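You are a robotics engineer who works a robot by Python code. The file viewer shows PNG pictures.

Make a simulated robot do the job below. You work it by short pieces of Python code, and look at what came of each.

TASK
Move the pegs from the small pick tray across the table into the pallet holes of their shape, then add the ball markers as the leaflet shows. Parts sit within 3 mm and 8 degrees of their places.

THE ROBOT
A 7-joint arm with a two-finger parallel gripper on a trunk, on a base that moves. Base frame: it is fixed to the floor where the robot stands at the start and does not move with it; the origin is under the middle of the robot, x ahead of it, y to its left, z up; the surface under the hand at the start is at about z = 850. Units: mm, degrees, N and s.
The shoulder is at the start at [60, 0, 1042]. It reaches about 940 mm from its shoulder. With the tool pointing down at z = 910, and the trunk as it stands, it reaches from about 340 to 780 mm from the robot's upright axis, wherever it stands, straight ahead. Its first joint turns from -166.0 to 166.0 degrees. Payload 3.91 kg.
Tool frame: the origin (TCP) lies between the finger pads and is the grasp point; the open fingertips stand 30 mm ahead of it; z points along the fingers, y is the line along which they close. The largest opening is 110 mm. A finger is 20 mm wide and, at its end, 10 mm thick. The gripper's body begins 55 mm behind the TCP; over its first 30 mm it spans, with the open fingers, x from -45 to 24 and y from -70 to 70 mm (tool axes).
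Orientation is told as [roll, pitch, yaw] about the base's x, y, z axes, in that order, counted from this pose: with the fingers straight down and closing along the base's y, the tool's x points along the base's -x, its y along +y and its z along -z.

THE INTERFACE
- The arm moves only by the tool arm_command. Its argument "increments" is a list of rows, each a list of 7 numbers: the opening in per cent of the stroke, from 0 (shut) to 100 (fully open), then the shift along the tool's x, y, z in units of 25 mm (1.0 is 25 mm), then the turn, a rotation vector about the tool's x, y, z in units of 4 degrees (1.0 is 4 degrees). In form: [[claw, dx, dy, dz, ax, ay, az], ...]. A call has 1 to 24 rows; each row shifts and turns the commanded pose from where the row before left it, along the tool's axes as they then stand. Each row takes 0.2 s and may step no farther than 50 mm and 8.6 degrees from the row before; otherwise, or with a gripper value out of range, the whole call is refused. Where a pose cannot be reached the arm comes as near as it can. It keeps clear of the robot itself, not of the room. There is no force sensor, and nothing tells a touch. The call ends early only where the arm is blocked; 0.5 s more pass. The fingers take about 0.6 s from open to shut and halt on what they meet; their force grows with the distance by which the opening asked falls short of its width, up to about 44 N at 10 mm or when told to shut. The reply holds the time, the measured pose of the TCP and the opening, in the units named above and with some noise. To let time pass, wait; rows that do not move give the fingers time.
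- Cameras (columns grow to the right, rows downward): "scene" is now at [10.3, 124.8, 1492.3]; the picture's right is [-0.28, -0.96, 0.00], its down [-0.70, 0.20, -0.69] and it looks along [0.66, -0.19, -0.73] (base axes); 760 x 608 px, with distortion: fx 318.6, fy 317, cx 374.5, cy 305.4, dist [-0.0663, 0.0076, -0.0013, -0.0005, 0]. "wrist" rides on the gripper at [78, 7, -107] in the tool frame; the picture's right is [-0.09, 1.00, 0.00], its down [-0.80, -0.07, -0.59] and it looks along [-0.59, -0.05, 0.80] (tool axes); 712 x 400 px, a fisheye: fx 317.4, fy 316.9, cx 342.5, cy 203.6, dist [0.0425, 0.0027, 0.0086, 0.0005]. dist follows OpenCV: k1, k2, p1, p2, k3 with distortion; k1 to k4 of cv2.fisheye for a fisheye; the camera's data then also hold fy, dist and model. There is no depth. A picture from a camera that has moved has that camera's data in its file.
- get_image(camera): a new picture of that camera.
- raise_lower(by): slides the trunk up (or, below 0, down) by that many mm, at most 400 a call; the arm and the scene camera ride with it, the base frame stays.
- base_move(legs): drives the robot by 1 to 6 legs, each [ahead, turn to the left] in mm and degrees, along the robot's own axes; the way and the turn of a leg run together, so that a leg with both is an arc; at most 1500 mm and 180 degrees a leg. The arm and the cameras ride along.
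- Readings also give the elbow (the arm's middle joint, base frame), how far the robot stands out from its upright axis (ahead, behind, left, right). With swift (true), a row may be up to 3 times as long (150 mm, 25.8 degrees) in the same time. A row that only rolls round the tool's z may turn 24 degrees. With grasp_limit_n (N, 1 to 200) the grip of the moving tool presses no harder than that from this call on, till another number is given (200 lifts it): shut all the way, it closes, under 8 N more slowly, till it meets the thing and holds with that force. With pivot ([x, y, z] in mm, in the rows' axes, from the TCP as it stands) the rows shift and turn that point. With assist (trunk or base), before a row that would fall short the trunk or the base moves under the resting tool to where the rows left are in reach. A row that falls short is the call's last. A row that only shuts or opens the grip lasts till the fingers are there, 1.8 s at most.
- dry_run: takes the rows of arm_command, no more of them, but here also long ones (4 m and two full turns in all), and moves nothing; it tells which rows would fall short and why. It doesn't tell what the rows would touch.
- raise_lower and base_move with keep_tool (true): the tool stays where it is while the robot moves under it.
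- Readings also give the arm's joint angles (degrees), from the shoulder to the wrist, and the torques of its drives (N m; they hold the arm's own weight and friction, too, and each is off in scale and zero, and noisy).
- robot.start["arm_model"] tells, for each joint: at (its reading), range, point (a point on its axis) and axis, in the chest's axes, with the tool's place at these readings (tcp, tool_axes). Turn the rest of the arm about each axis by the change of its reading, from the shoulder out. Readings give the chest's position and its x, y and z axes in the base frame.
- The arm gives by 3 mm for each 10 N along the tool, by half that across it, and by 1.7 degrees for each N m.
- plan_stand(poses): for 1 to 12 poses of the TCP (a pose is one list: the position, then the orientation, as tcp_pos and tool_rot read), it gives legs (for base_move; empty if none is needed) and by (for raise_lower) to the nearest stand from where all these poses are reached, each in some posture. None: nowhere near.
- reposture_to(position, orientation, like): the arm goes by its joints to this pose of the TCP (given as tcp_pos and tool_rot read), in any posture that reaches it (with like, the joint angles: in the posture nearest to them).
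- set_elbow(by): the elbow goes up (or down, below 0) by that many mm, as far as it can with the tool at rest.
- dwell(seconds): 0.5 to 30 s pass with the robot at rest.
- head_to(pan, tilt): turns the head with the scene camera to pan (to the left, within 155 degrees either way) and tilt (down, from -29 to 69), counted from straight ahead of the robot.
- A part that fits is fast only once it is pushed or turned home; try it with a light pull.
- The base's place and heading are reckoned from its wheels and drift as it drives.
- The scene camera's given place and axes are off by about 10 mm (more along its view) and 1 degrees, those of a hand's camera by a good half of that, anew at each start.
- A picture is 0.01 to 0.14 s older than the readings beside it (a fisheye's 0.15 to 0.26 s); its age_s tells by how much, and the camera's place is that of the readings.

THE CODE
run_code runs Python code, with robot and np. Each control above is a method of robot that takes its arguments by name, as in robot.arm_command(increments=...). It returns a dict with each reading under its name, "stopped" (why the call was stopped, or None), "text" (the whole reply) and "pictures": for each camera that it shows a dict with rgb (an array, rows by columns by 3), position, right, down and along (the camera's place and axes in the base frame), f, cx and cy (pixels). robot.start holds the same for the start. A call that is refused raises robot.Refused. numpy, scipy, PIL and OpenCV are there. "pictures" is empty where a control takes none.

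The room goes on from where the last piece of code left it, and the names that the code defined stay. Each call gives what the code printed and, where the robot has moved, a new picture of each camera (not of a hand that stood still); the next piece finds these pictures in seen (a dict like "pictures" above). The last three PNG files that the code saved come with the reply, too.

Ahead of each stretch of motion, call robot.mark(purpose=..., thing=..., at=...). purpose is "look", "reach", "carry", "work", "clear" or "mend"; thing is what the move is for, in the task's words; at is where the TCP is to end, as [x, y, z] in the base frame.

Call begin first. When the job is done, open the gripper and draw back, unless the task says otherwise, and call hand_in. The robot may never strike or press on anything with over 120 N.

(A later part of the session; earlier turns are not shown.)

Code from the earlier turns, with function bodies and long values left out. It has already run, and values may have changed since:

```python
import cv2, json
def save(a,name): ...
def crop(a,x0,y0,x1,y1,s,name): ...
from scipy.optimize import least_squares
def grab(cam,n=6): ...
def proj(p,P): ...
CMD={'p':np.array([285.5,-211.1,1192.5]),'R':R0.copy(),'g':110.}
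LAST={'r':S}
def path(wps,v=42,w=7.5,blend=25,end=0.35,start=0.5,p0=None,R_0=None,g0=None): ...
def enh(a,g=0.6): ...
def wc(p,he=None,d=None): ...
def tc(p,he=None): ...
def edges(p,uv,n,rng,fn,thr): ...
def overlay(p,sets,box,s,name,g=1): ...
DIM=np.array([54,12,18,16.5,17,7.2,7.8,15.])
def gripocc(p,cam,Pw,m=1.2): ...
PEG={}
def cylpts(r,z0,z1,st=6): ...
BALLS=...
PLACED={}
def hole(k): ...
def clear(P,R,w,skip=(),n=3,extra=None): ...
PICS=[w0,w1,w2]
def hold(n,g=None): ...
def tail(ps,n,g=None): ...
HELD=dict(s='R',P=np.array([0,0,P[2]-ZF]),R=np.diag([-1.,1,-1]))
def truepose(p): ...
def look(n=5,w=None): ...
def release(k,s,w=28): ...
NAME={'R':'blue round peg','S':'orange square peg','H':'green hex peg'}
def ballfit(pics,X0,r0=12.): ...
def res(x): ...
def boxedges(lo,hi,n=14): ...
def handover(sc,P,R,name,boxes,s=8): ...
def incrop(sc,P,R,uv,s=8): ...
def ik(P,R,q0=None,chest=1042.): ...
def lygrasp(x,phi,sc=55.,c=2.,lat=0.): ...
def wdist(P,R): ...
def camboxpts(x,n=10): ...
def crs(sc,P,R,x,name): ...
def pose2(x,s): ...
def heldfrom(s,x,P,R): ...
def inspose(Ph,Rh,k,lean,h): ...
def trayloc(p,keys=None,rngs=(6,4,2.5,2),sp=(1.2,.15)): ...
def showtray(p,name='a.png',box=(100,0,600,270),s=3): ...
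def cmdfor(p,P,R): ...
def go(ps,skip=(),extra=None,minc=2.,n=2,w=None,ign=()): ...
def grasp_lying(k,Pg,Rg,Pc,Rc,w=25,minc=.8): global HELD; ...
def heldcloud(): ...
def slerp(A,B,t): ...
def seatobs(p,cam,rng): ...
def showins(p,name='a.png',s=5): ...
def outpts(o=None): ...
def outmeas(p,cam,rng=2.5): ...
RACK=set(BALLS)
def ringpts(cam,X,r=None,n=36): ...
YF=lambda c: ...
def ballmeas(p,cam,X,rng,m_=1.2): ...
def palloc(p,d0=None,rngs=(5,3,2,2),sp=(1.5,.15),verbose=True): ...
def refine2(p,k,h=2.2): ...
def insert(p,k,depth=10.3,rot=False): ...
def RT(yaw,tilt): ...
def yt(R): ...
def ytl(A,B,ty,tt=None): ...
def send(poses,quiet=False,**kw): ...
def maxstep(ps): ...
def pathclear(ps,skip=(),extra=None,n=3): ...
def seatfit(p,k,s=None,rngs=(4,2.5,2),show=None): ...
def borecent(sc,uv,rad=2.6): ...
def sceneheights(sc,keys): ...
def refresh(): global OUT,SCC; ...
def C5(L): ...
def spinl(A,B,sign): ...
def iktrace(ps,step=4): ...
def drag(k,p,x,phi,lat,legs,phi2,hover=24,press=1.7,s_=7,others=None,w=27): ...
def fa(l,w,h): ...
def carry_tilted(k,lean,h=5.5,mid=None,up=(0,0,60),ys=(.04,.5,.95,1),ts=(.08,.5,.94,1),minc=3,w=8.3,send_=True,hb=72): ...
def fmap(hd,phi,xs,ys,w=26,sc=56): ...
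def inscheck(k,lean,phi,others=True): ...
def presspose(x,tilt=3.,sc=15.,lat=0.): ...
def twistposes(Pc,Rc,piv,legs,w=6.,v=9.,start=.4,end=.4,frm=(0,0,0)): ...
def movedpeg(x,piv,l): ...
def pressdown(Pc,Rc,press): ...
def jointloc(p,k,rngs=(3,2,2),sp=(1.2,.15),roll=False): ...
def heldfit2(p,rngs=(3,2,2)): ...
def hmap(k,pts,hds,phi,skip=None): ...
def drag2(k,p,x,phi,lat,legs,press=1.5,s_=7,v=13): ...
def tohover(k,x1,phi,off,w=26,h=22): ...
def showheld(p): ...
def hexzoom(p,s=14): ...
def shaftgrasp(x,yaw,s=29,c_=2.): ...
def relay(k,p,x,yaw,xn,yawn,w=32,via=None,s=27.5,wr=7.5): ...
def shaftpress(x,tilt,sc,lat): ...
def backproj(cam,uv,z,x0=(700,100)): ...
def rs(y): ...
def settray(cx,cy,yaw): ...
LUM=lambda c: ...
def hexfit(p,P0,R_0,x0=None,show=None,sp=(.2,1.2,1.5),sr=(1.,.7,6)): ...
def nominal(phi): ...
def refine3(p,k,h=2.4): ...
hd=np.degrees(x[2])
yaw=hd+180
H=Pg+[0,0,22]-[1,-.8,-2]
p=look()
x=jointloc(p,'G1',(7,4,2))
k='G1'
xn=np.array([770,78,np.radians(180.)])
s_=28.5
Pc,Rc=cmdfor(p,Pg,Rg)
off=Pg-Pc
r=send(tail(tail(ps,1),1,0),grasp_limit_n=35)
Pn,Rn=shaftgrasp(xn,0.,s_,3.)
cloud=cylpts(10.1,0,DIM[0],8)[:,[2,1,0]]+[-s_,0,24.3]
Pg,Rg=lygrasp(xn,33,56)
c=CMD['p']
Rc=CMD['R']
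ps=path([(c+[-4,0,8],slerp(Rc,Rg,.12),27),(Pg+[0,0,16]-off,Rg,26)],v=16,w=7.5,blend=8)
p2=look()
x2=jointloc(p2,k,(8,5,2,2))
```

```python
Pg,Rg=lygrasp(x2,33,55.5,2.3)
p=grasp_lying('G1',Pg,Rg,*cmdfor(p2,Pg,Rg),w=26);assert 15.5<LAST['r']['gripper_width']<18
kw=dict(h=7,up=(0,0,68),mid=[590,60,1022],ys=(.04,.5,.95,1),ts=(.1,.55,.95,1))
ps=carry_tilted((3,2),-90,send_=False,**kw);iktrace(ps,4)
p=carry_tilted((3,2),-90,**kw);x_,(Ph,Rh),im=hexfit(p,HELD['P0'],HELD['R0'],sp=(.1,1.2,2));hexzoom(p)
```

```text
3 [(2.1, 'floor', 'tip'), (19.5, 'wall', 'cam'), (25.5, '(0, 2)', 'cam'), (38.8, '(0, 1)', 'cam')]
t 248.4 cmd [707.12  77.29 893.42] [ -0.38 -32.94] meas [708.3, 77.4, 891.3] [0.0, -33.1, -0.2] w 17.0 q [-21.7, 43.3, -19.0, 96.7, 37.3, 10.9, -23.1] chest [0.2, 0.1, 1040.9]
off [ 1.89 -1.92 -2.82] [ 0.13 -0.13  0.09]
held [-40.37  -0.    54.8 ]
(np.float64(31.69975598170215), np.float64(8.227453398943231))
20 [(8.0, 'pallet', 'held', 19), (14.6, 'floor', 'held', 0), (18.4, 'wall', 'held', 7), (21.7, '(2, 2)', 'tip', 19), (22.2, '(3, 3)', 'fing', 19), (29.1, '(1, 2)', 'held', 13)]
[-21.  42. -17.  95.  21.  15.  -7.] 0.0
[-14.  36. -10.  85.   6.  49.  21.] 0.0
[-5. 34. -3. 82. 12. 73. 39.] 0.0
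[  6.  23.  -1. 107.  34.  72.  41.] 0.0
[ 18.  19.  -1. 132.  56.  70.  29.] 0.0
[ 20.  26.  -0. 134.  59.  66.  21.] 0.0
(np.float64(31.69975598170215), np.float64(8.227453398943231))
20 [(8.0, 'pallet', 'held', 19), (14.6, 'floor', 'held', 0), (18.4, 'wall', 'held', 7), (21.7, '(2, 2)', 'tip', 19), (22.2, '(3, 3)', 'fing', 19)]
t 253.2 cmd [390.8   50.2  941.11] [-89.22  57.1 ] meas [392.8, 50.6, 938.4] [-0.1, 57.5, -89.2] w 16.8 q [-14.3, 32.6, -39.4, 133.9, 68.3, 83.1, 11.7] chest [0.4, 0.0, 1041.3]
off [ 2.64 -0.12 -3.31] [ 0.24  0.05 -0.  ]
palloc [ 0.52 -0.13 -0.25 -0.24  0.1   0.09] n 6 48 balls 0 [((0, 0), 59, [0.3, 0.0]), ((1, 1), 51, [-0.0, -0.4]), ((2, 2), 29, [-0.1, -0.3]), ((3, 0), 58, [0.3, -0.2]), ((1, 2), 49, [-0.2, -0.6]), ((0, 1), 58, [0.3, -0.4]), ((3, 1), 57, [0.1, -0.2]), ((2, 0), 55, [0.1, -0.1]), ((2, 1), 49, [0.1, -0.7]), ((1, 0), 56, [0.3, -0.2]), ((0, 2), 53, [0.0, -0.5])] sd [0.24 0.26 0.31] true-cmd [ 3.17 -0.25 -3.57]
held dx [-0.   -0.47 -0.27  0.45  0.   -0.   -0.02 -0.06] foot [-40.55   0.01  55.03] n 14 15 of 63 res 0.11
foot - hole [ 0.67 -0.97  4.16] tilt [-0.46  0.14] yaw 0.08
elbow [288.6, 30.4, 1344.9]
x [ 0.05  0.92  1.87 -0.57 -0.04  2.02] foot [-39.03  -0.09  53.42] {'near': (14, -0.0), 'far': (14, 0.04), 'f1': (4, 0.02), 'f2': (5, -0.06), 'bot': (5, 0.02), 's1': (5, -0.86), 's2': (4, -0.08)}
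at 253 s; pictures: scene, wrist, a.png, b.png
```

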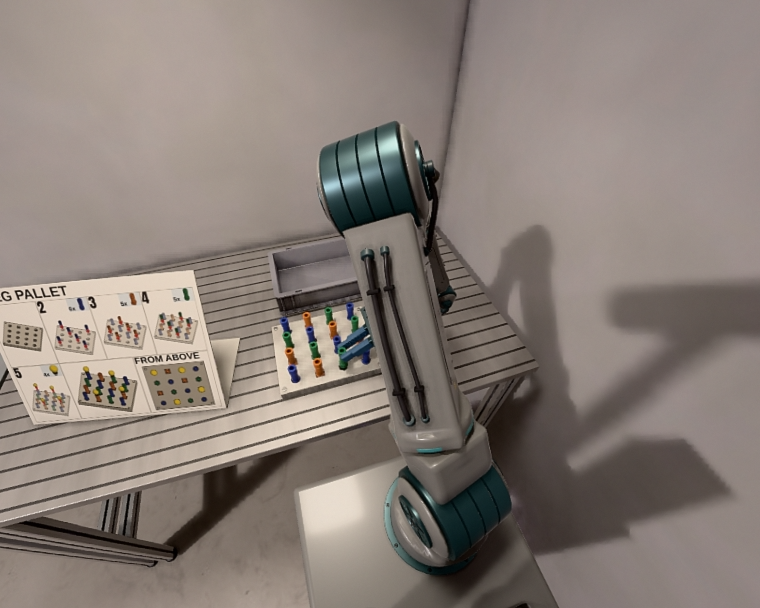

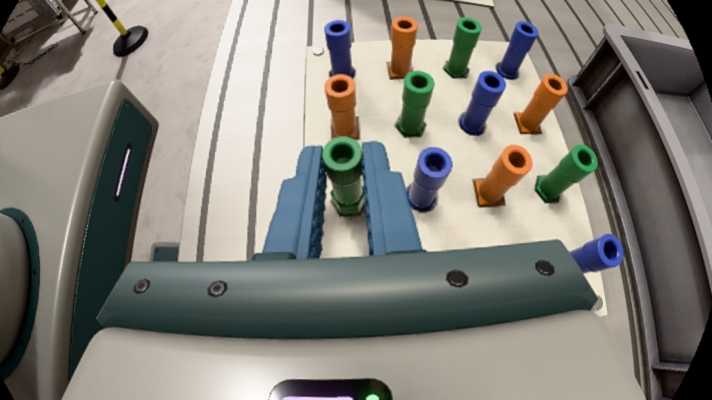

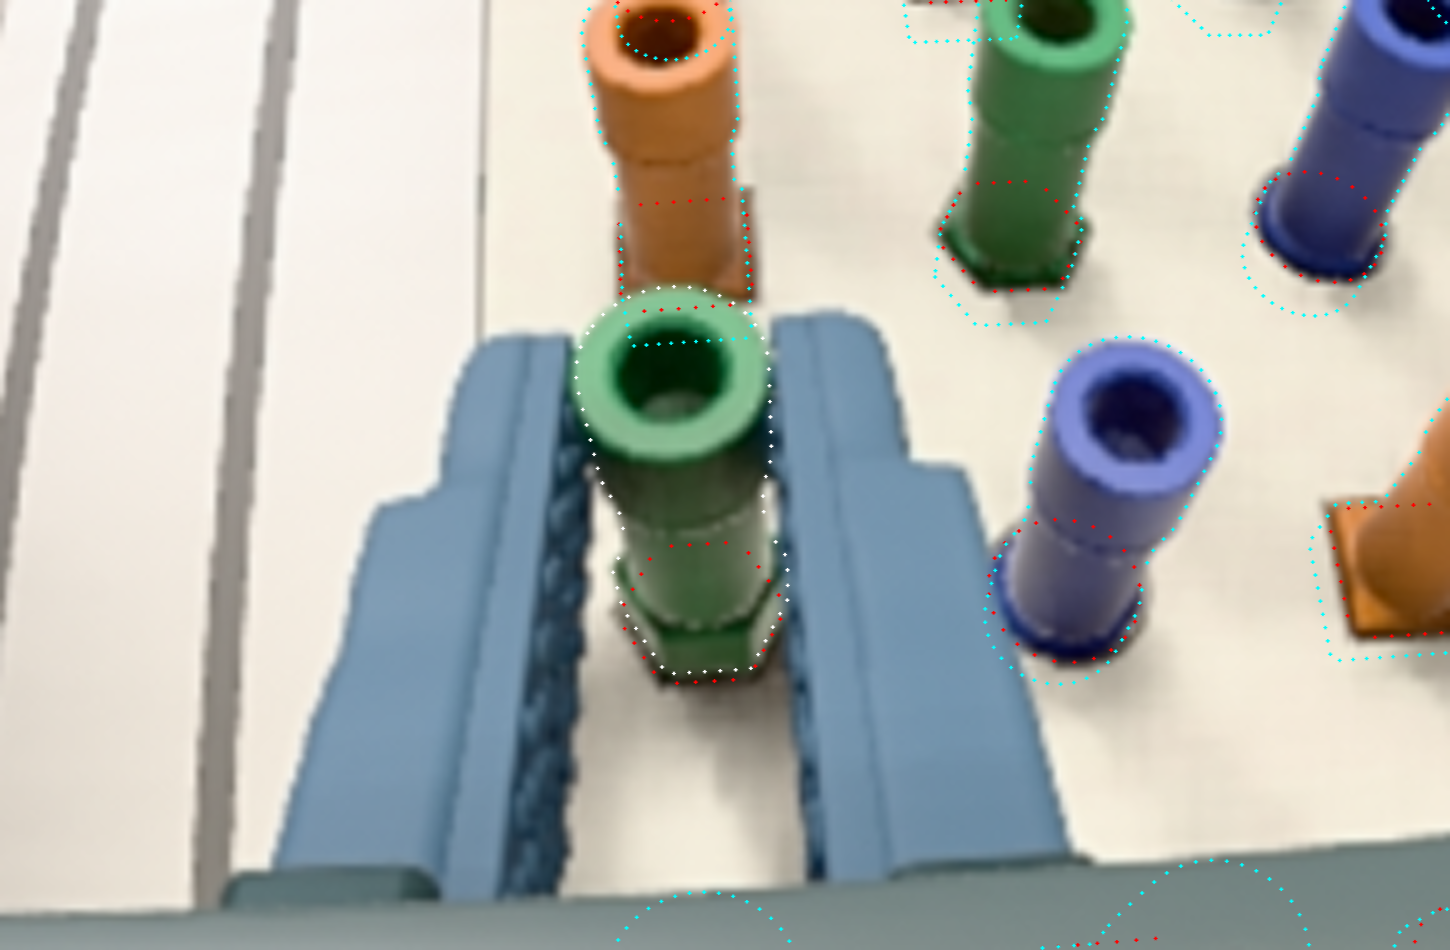

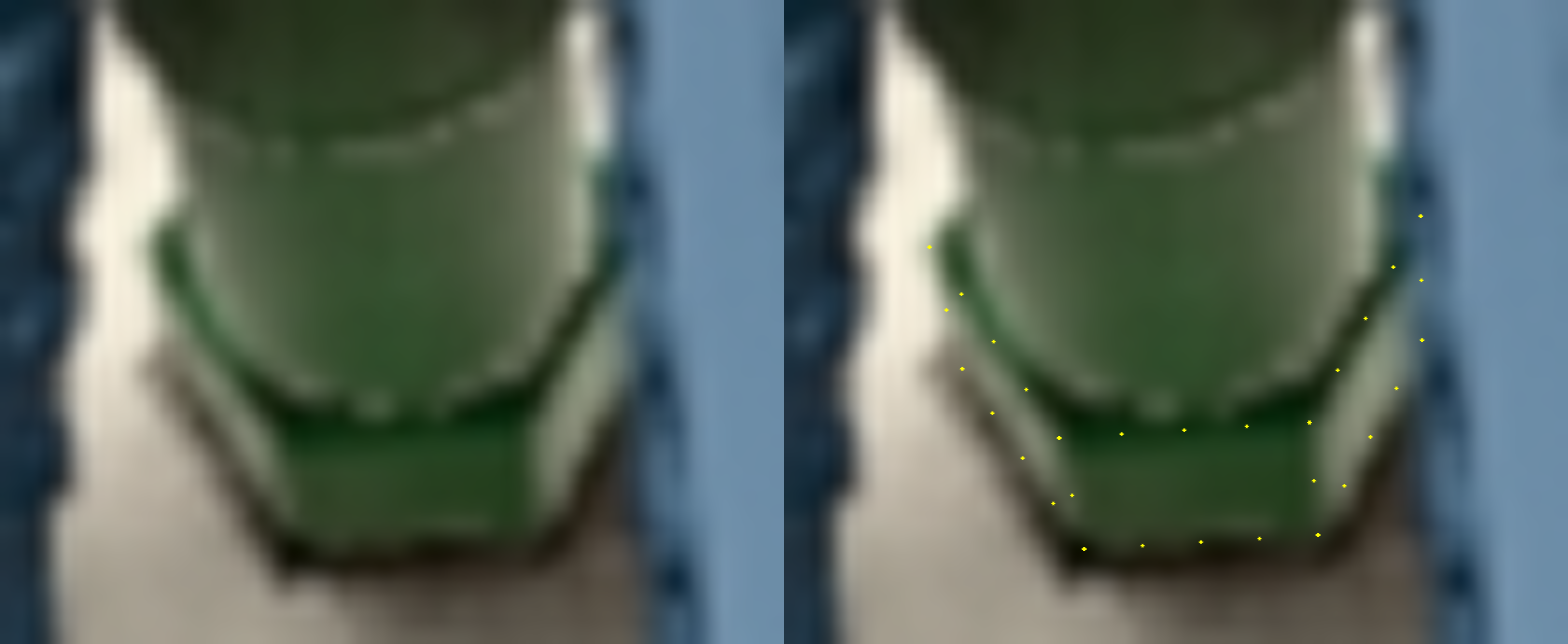

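```python
HELD['P']=(HELD['P']*.6+Ph*.4);HELD['R']=slerp(HELD['R'],Rh,.45)
p,e=refine3(p,(3,2),2.3);assert np.linalg.norm(e[:2])<1.4 and e[2]>.8
q,e=insert(p,(3,2),10.2)
```

```text
foot - hole [ 0.64 -1.18  5.02] tilt [0.01 0.17] yaw 0.99
t 253.8 cmd [389.57  51.38 938.39] [-90.21  57.09] meas [392.0, 52.4, 936.8] [-0.1, 57.4, -90.3] w 16.8 q [-14.2, 32.7, -39.3, 134.7, 69.2, 82.5, 11.2] chest [0.3, 0.1, 1041.3]
off [ 0.85 -1.33 -2.07] [ 0.17  0.15 -0.02]
palloc [ 2.06  0.09 -0.96  0.09  0.08  0.03] n 4 49 balls 0 [((0, 0), 62, [0.1, -0.0]), ((1, 1), 53, [0.1, -0.2]), ((2, 2), 30, [-0.0, -0.0]), ((3, 0), 58, [0.3, -0.2]), ((1, 2), 50, [0.0, -0.3]), ((0, 1), 58, [0.5, -0.2]), ((3, 1), 57, [0.1, -0.1]), ((2, 0), 53, [-0.0, -0.0]), ((2, 1), 49, [0.3, -0.5]), ((1, 0), 56, [0.2, -0.4]), ((0, 2), 54, [0.3, -0.2])] sd [0.24 0.27 0.32] true-cmd [ 2.91 -1.24 -3.02]
foot - hole [-0.31 -0.7   2.95] tilt [0.26 0.08] yaw -0.07
foot - hole [-0.31 -0.7   2.95] tilt [0.26 0.08] yaw -0.07
foot - hole [-0.31 -0.7   2.95] tilt [0.26 0.08] yaw -0.07
t 255.1 cmd [389.88  52.08 925.24] [-90.21  57.09] meas [390.5, 52.4, 924.2] [0.3, 57.1, -90.0] w 16.8 q [-13.6, 34.5, -38.4, 134.8, 70.4, 82.1, 9.2] chest [0.4, 0.1, 1041.2]
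off [ 0.16 -1.09 -0.92] [0.05 0.01 0.07]
palloc [ 2.31 -0.1  -0.8   0.06  0.03  0.05] n 1 51 balls 0 [((0, 0), 61, [0.0, -0.1]), ((1, 1), 58, [0.1, -0.2]), ((2, 2), 33, [-0.0, -0.2]), ((3, 0), 54, [0.2, -0.1]), ((1, 2), 51, [0.1, -0.3]), ((0, 1), 60, [0.3, -0.2]), ((3, 1), 59, [-0.0, -0.2]), ((2, 0), 45, [0.0, 0.0]), ((2, 1), 50, [0.3, -0.6]), ((1, 0), 49, [0.1, -0.3]), ((0, 2), 56, [0.1, -0.2])] sd [0.23 0.26 0.3 ] true-cmd [ 2.47 -1.2  -1.72]
foot - hole [-0.29 -0.11 -8.96] tilt [ 0.12 -0.1 ] yaw 0.04
[0.02, -14.61, -2.61, -3.03, 0.0, 0.97, -0.03]
at 255 s; pictures: scene, wrist, b.png, a.png
```

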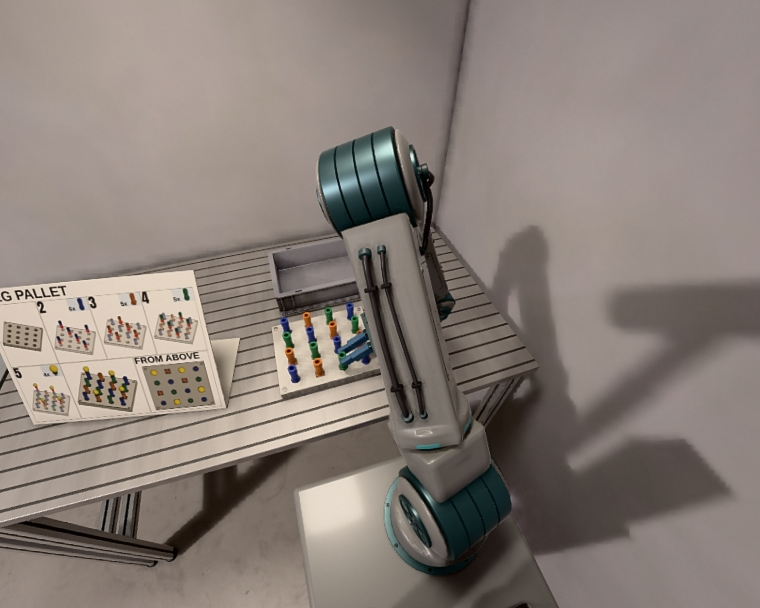

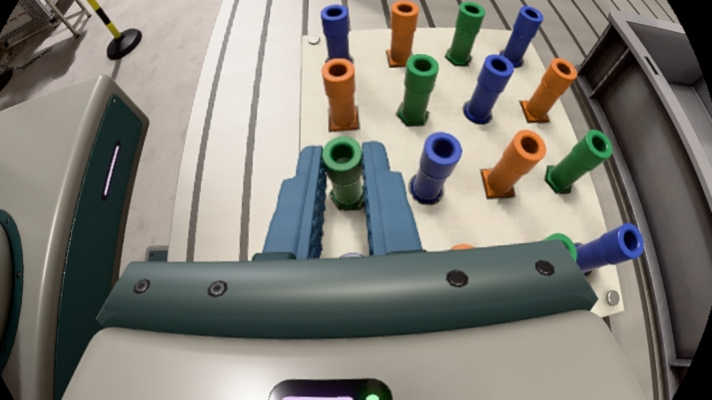

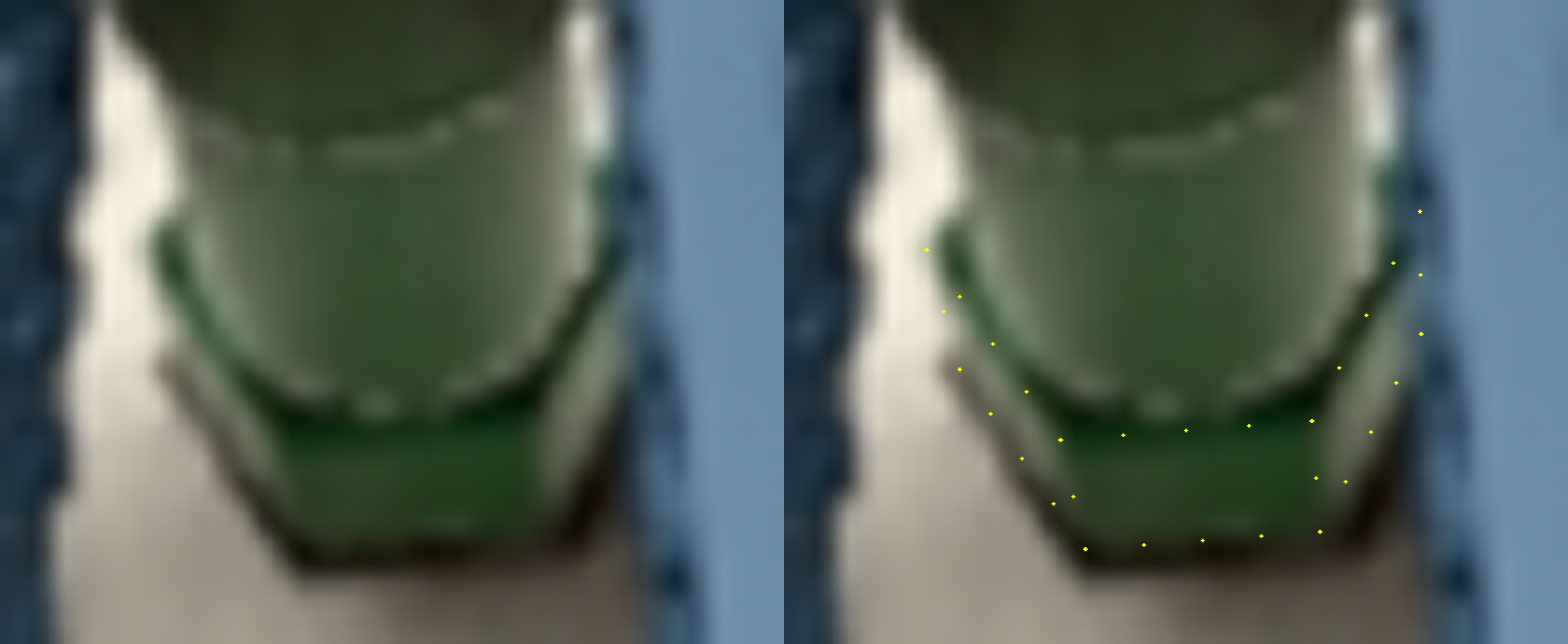

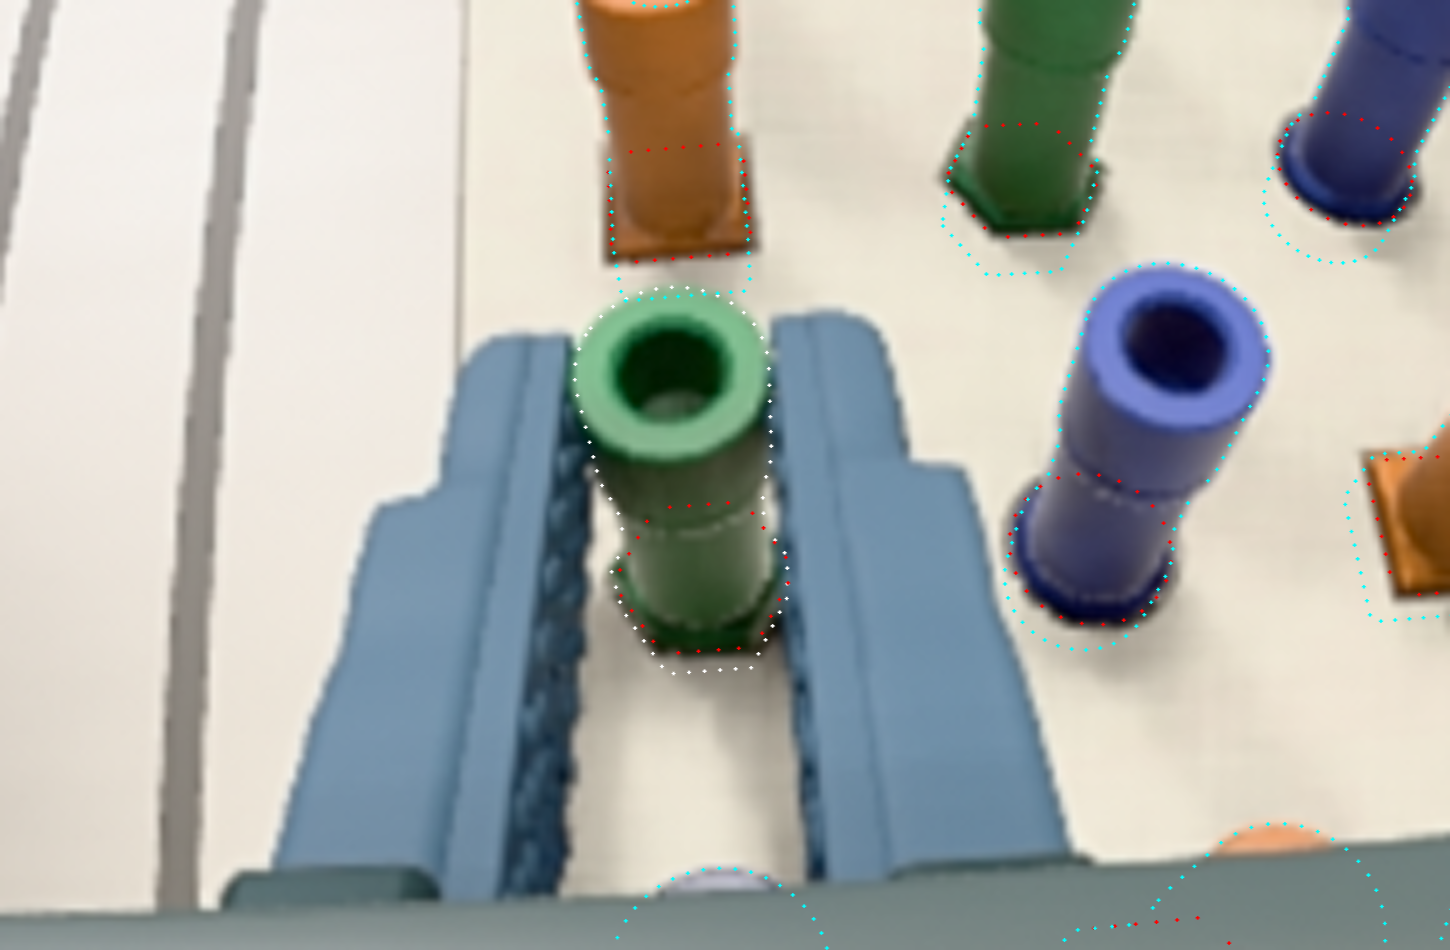

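```python
c=[]
for i,pp in enumerate(PICS):
    cam=wc(pp,None,pp.get('d'))
    for b,X in BALLS.items():
        v=X-cam['position'];D=np.linalg.norm(v)
        if v@cam['along']<.25*D: continue
        u=proj(cam,X)[0]
        if 25<u[0]<690 and 25<u[1]<250 and not gripocc(pp,cam,X[None],8)[0]: c.append((round(D),round(np.degrees(np.arccos(-v[2]/D))),i,b,u.round(0)))
c.sort(key=lambda a:a[0]/max(np.sin(np.radians(a[1])),.1)**2);print(c[:14])
ims=[]
for D,an,i,b,u in c[:40:5]:
    pp=PICS[i];a=np.pad(enh(pp['f32'],.6),((50,50),(50,50),(0,0)));x0,y0=int(u[0])+50,int(u[1])+50;ims.append(cv2.resize(a[y0-45:y0+45,x0-45:x0+45],None,fx=5,fy=5,interpolation=cv2.INTER_CUBIC));print(D,an,i,b)
while len(ims)<8: ims.append(np.zeros_like(ims[0]))
save(np.vstack([np.hstack(ims[:4]),np.hstack(ims[4:8])]),'a.png')
sc4=grab('scene',10);crop(sc4['rgb'],10,345,230,425,7,'b.png')
```

```text
[(244, 75, 44, 3, array([192., 206.])), (272, 77, 44, 2, array([139., 210.])), (306, 78, 44, 1, array([ 95., 213.])), (317, 81, 79, 3, array([168., 237.])), (318, 80, 45, 3, array([181., 232.])), (226, 55, 33, 3, array([ 29., 106.])), (188, 47, 33, 2, array([64., 58.])), (242, 56, 24, 2, array([ 72., 189.])), (232, 54, 32, 3, array([39., 98.])), (346, 81, 45, 2, array([140., 233.])), (343, 79, 44, 0, array([ 60., 215.])), (348, 81, 79, 2, array([129., 238.])), (222, 52, 24, 1, array([ 51., 119.])), (212, 50, 24, 0, array([34., 34.]))]
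244 75 44 3
226 55 33 3
343 79 44 0
231 53 31 3
202 47 15 3
187 44 11 2
243 52 38 1
339 66 28 1
at 255 s; pictures: a.png, b.png
```

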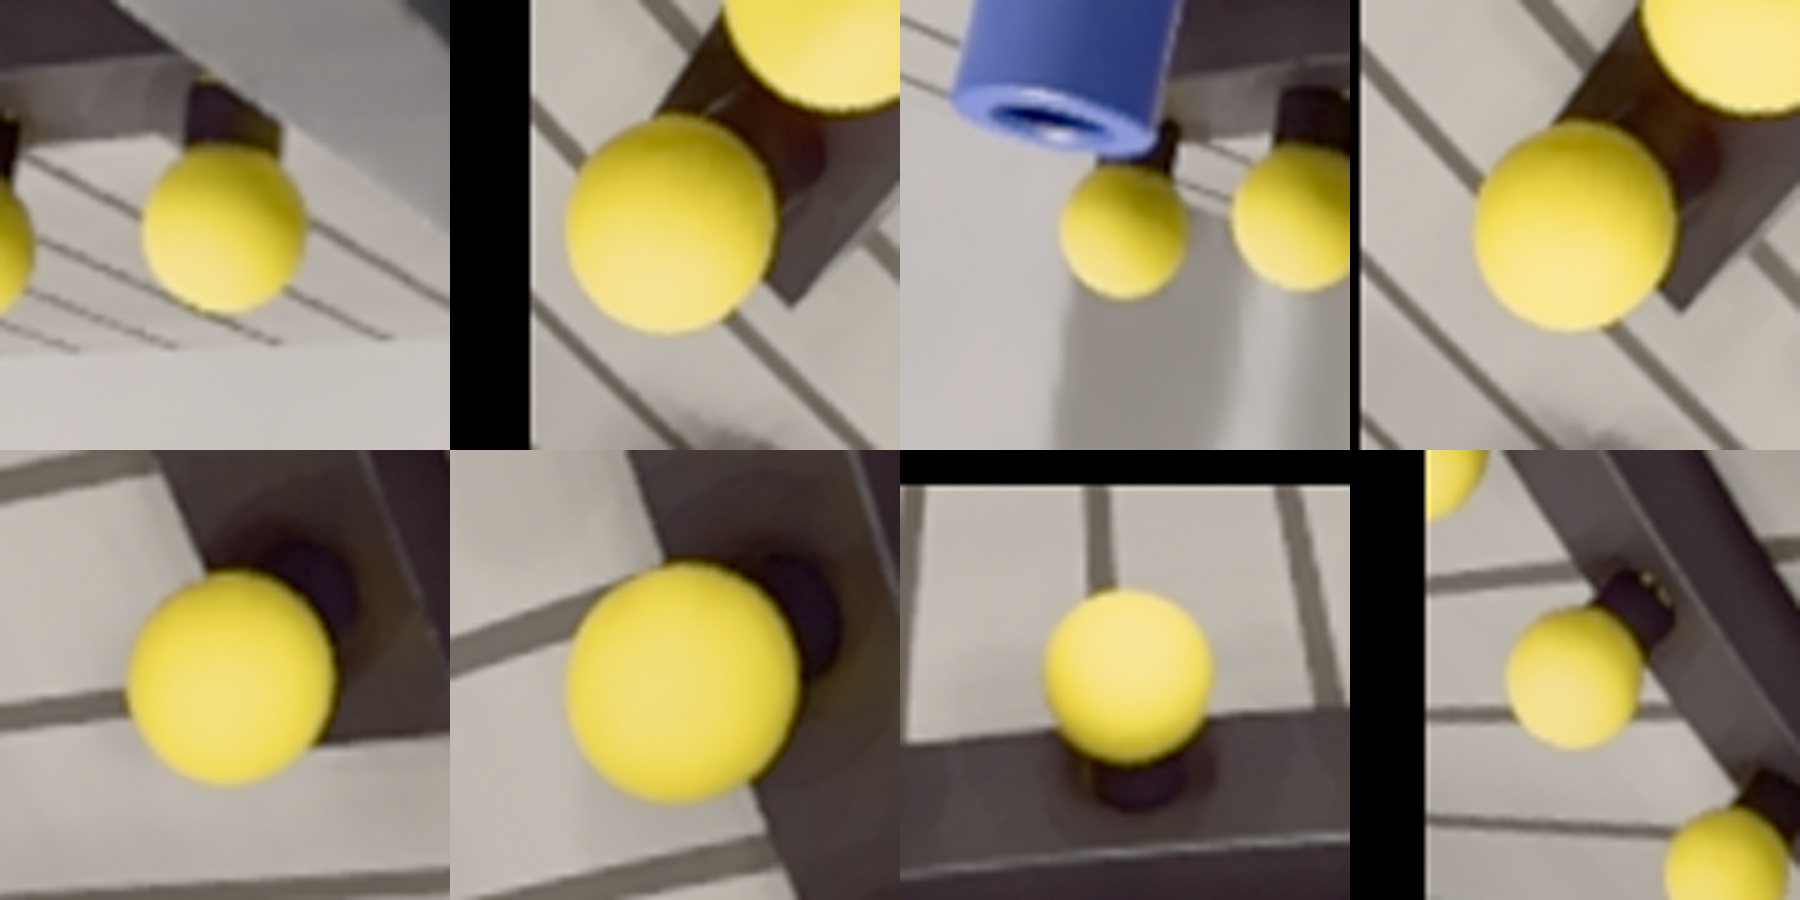

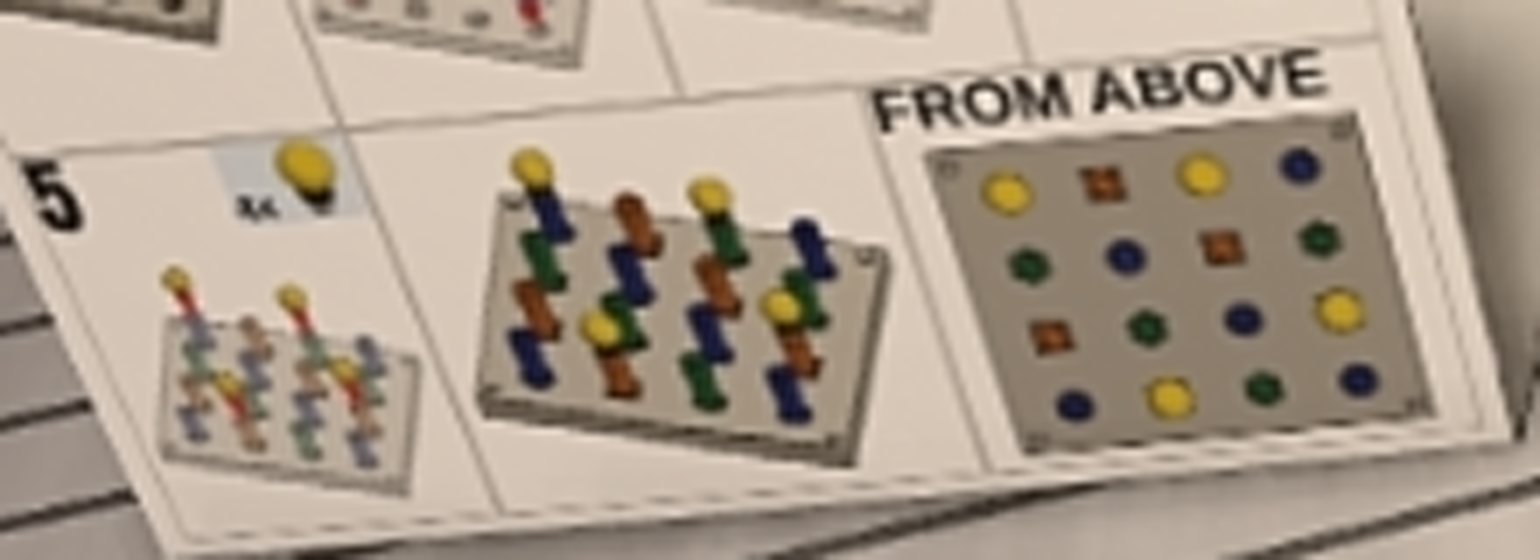

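```python
NAME['B']='ball marker';ZB=18.;RV=RT(-89.2,0)
def ballloc(p,b,rngs=(7,4,2,2)):
    ids=sorted(RACK);x=np.zeros(6+3*len(ids))
    for rng in rngs:
        cam=wc(p,None,x[:6]);ob=[(j,)+ballmeas(p,cam,BALLS[i]+x[6+3*j:9+3*j],rng) for j,i in enumerate(ids)];ob=[(j,X-x[6+3*j:9+3*j],m) for j,X,m in ob if len(X)>12]
        def res(y):
            c=wc(p,None,y[:6]);r=np.concatenate([((proj(c,X+y[6+3*j:9+3*j])-m['e'])*m['n']).sum(1)/.5 for j,X,m in ob])
            return np.r_[np.sign(r)*np.sqrt(np.log1p(r*r)),y[:3]/1.3,y[3:6]/.15,y[6:]/np.tile([.4,.4,.2],len(ids))]
        f=least_squares(res,x);x=f.x
    p['d']=x[:6];j=ids.index(b);X=BALLS[b]+x[6+3*j:9+3*j];P,R=truepose(p);cam=wc(p,None,p['d'])
    print('ballloc',x[:6],[(ids[j],len(X_)) for j,X_,m in ob],'sd',np.sqrt(np.diag(np.linalg.inv(f.jac.T@f.jac)))[:3],'ball',X,'true-cmd',P-p['cp'])
    overlay(p,[(proj(cam,ringpts(cam,BALLS[i]+x[6+3*j:9+3*j])),(255,0,0)) for j,i in enumerate(ids)],(150,20,560,270),3,'a.png',.8);return X
def toball(b,wps,off=np.array([2.2,-1,-2.]),skip=()):
    Pg=BALLS[b]+[0,0,ZB];H=Pg+[0,0,27]-off
    robot.mark(purpose='reach',thing='ball marker',at=Pg.tolist())
    ps=path(wps(H),blend=22,end=.3,w=8.0);assert maxstep(ps)[1]<8.55
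    go(ps,skip=skip);p=look();return p,ballloc(p,b)
c=CMD['p'];Rc=CMD['R']
wp=lambda H:[(c+[0,0,44],Rc,28,28),(np.array([392,-45,990.]),ytl(Rc,RV,.6),34),(H+[0,3,28],ytl(Rc,RV,.98),36,28),(H,RV,36,20)]
ps=path(wp(BALLS[0]+[0,0,45]),blend=22,end=.3,w=8,g0=28);print(pathclear(ps,n=4));iktrace(ps)
release((3,2),'H',28)
p,X=toball(0,wp,skip=[(3,2)])
```

```text
[(10.5, 'ball0', 'tip', 11), (13.8, 'ball1', 'tip', 11), (16.4, '(2, 2)', 'tip', 0), (22.0, '(3, 3)', 'fing', 0)]
[  8.  26. -13. 135.  63.  70.  17.] 0.0
[ 16.  12.  -6. 131.  40.  59.  40.] 0.0
[ 14.   8.  -3. 132.   8.  42.  66.] 0.0
[ 15.  12.  -2. 134.   1.  34.  72.] 0.0
12 [(10.2, 'ball0', 'tip', 11), (16.4, '(2, 2)', 'tip', 0), (16.7, 'ball1', 'tip', 11), (22.0, '(3, 3)', 'fing', 0), (26.5, '(2, 3)', 'fing', 0)]
t 258.6 cmd [387.09 -96.52 936.45] [-89.2   0. ] meas [387.9, -97.1, 933.2] [0.0, 0.4, -89.1] w 35.9 q [-35.8, 20.6, -59.3, 134.0, 29.2, 39.1, 43.8] chest [0.2, 0.1, 1041.1]
off [ 1.15 -1.92 -2.16] [0.3  0.03 0.15]
ballloc [ 1.44  2.21 -1.02  0.02 -0.    0.07] [(0, 36), (1, 31), (2, 36), (3, 36)] sd [0.27 0.3  0.33] ball [389.36 -97.47 889.47] true-cmd [ 2.59  0.29 -3.17]
at 259 s; pictures: scene, wrist, a.png
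```

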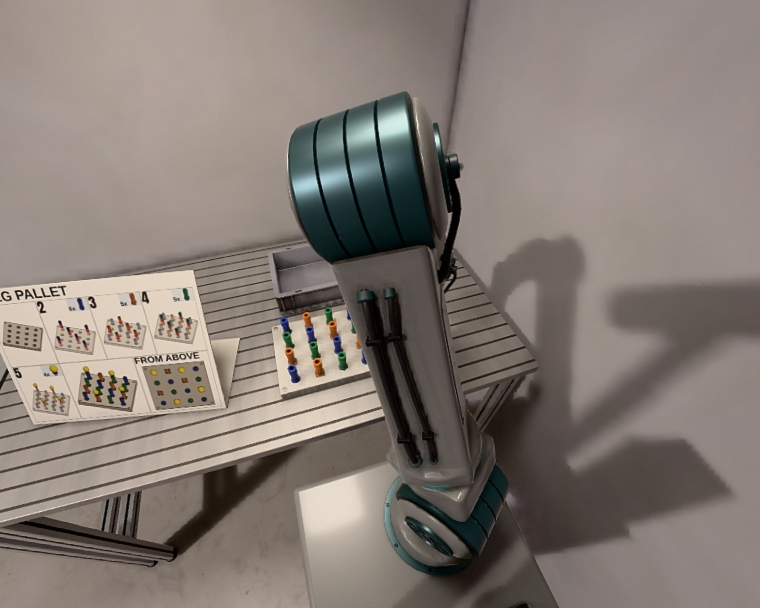

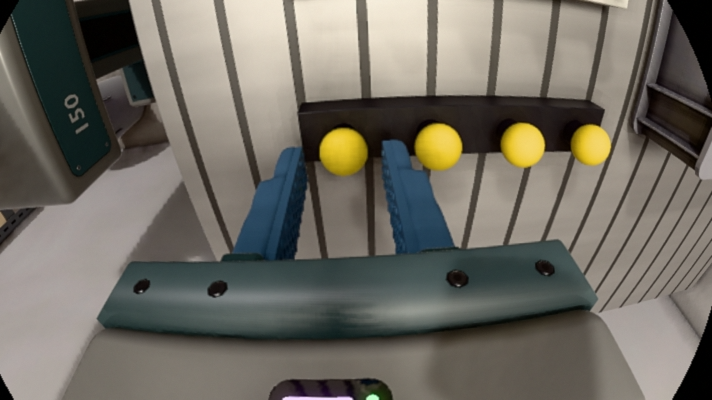

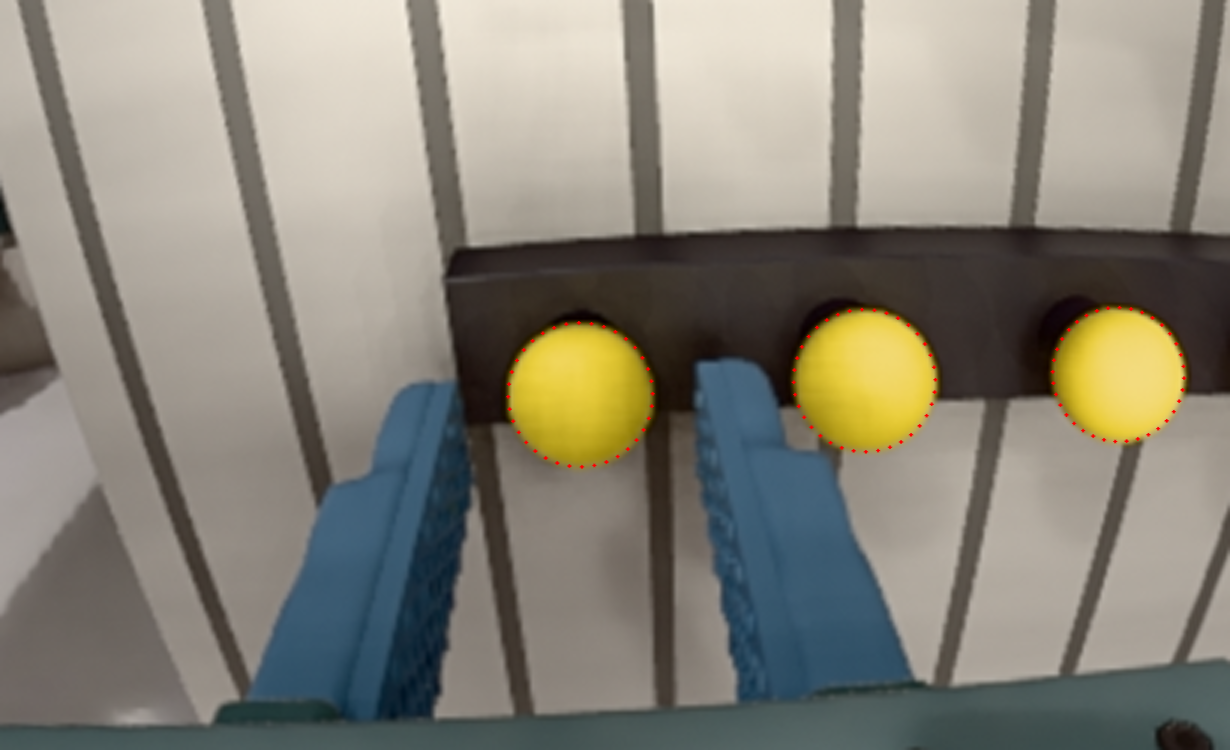

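```python
def graspball(b,p,X):
    Pc,Rc=cmdfor(p,X+[0,0,ZB],RV);c=CMD['p']
    ps=path([(Pc+[0,0,(c[2]-Pc[2])*.6],Rc,34),(Pc,Rc,34)],v=10,blend=6);r=send(tail(tail(ps,1),1,0),grasp_limit_n=35);assert 21<r['gripper_width']<26
    RACK.discard(b);BALLS.pop(b);return look()
BALLS0={k:v.copy() for k,v in BALLS.items()}
pg=graspball(0,p,X)
Pt=hole((3,1))+[0,0,47+21.7+ZB]
robot.mark(purpose='carry',thing='ball marker onto orange peg (3,1)',at=Pt.tolist())
c=CMD['p'];Rc=CMD['R'];send(tail([(c+[0,0,z],Rc,0) for z in(3,9,17,26,32)],2));pl=look()
save(np.hstack([overlay(a,[],(270,100,420,240),6,None,.7) for a in(pg,pl)]),'a.png')
```

```text
t 260.4 cmd [386.77 -97.76 910.64] [-89.42  -0.32] meas [387.1, -96.4, 908.4] [-0.2, -0.4, -89.1] w 23.4 q [-31.6, 23.9, -54.6, 135.1, 33.9, 35.4, 39.9] chest [0.3, 0.1, 1041.1]
off [ 0.42 -1.86 -1.16] [-0.23  0.2   0.24]
t 261.9 cmd [386.77 -97.76 942.64] [-89.42  -0.32] meas [388.7, -97.3, 940.6] [-0.3, -0.4, -89.1] w 22.8 q [-37.6, 19.8, -60.8, 133.6, 26.9, 39.7, 46.1] chest [0.4, 0.1, 1041.1]
off [ 1.49 -1.88 -2.09] [-0.14  0.25  0.22]
at 262 s; pictures: scene, wrist, a.png
```

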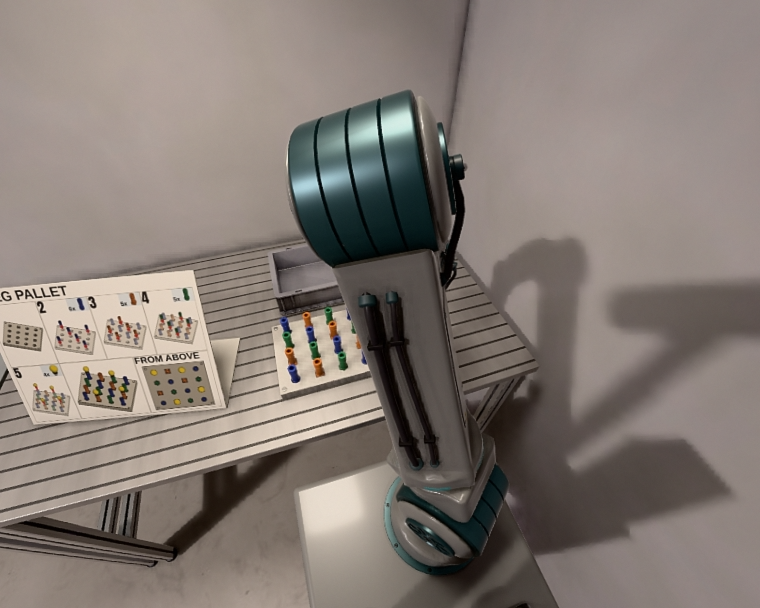

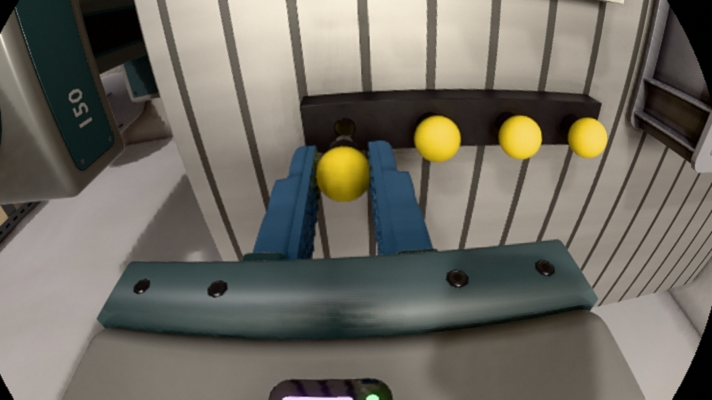

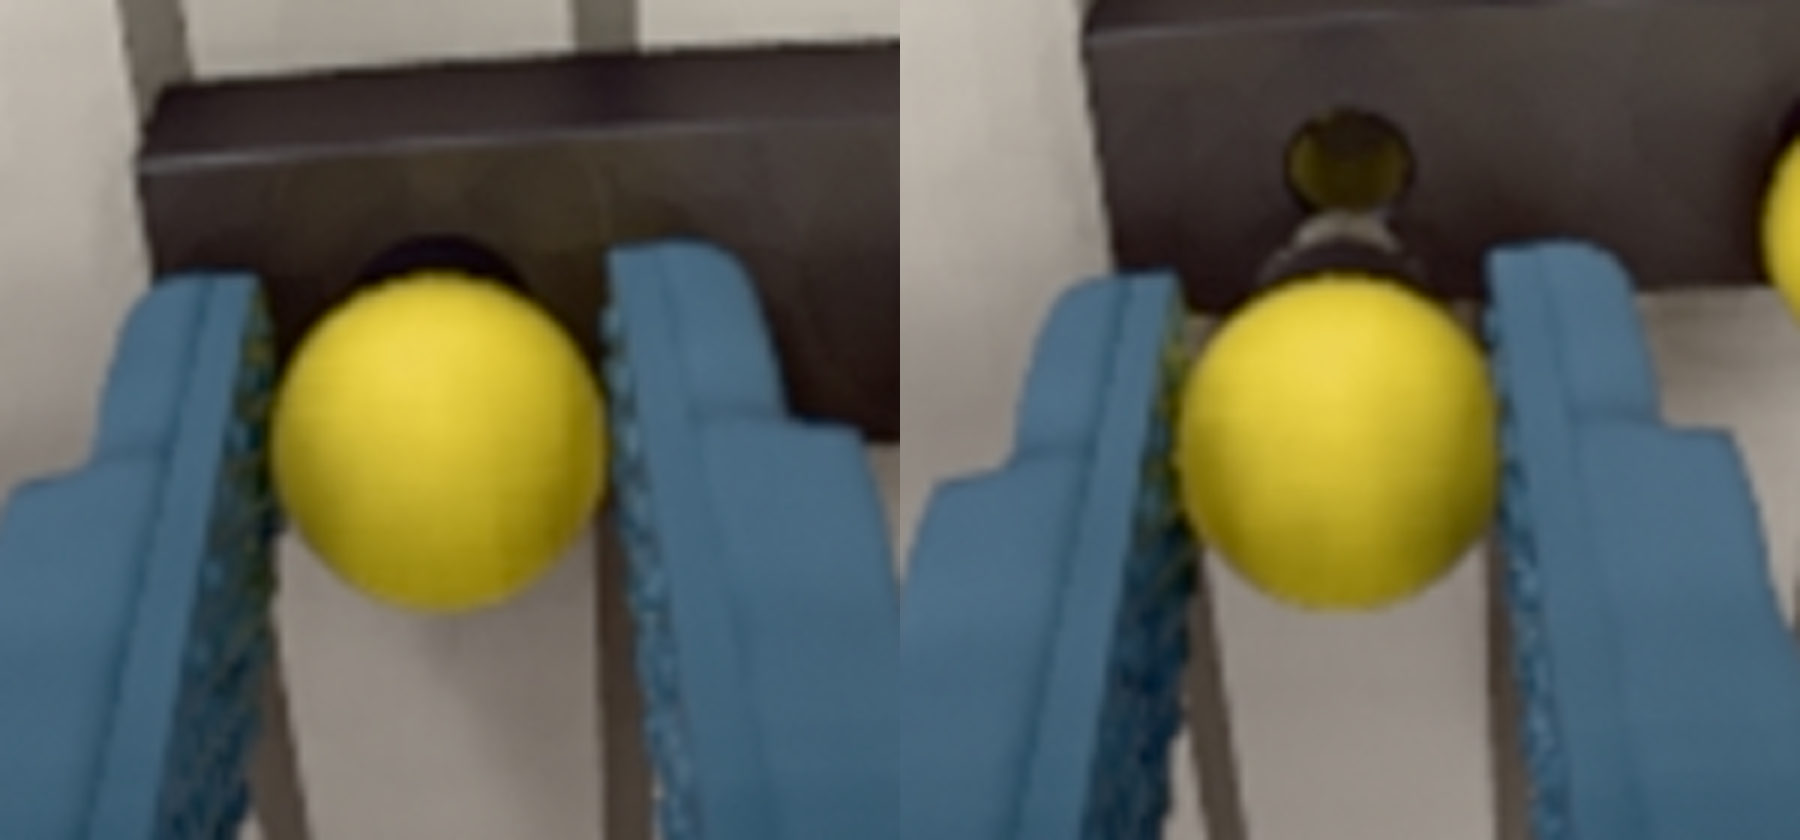

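```python
def ballinhand(p,X0=None):
    cam=tc(p);X=np.array([0,0,ZB]) if X0 is None else X0.copy()
    for rng in(5,3,2):
        W=ringpts(cam,X);uv=proj(cam,W);n=uv-uv.mean(0);n/=np.linalg.norm(n,axis=1)[:,None];e,ok=edges(p,uv,n,rng,YF,7);ok&=abs(n[:,0])<.93
        f=least_squares(lambda y:np.r_[((proj(cam,ringpts(cam,y[:3]))-e)*n).sum(1)[ok]/.4+y[3]/.4,(y[:3]-[0,0,ZB])/[1.,.5,.8],y[3]/.25],np.r_[X,0],loss='soft_l1');X=f.x[:3]
    print('ball in hand',X,'bias',round(f.x[3],2),ok.sum(),'res',round(np.median(abs(f.fun))*.4,2));return X
def circ(c,r,n=36,a0=0,a1=360): t=np.radians(np.linspace(a0,a1,n));return np.array(c)+np.c_[r*np.cos(t),r*np.sin(t),0*t]
Xg=ballinhand(pg);Xh=ballinhand(pl);cam=tc(pl);u=proj(cam,Xh)[0];box=(u[0]-22,u[1]-62,u[0]+22,u[1]-18)
ballloc(pl,1);cw=wc(pl,None,pl['d'])
sets=[(proj(cam,circ(Xh+[0,0,21.7],7,14,-70,70)),(255,0,0))]+[(proj(cam,circ(Xh+[0,0,21.7+L],4.2,10,-70,70)),col) for L,col in[(8,(0,255,0)),(12,(0,255,255)),(16,(255,0,255))]]+[(proj(cw,circ(BALLS0[0]-[0,0,21.7],5.5,24)),(255,255,255))]
save(np.hstack([overlay(pl,[],box,18,None,.6),overlay(pl,sets,box,18,None,.6)]),'b.png')
```

```text
ball in hand [ 0.23 -0.22 18.36] bias -0.13 28 res 0.17
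ball in hand [-0.05 -0.09 18.53] bias -0.34 28 res 0.26
ballloc [ 0.86  2.17 -1.3   0.02  0.02  0.07] [(1, 36), (2, 36), (3, 36)] sd [0.34 0.38 0.43] ball [439.05 -96.68 889.67] true-cmd [ 2.36  0.29 -3.39]
at 262 s; pictures: a.png, b.png
```

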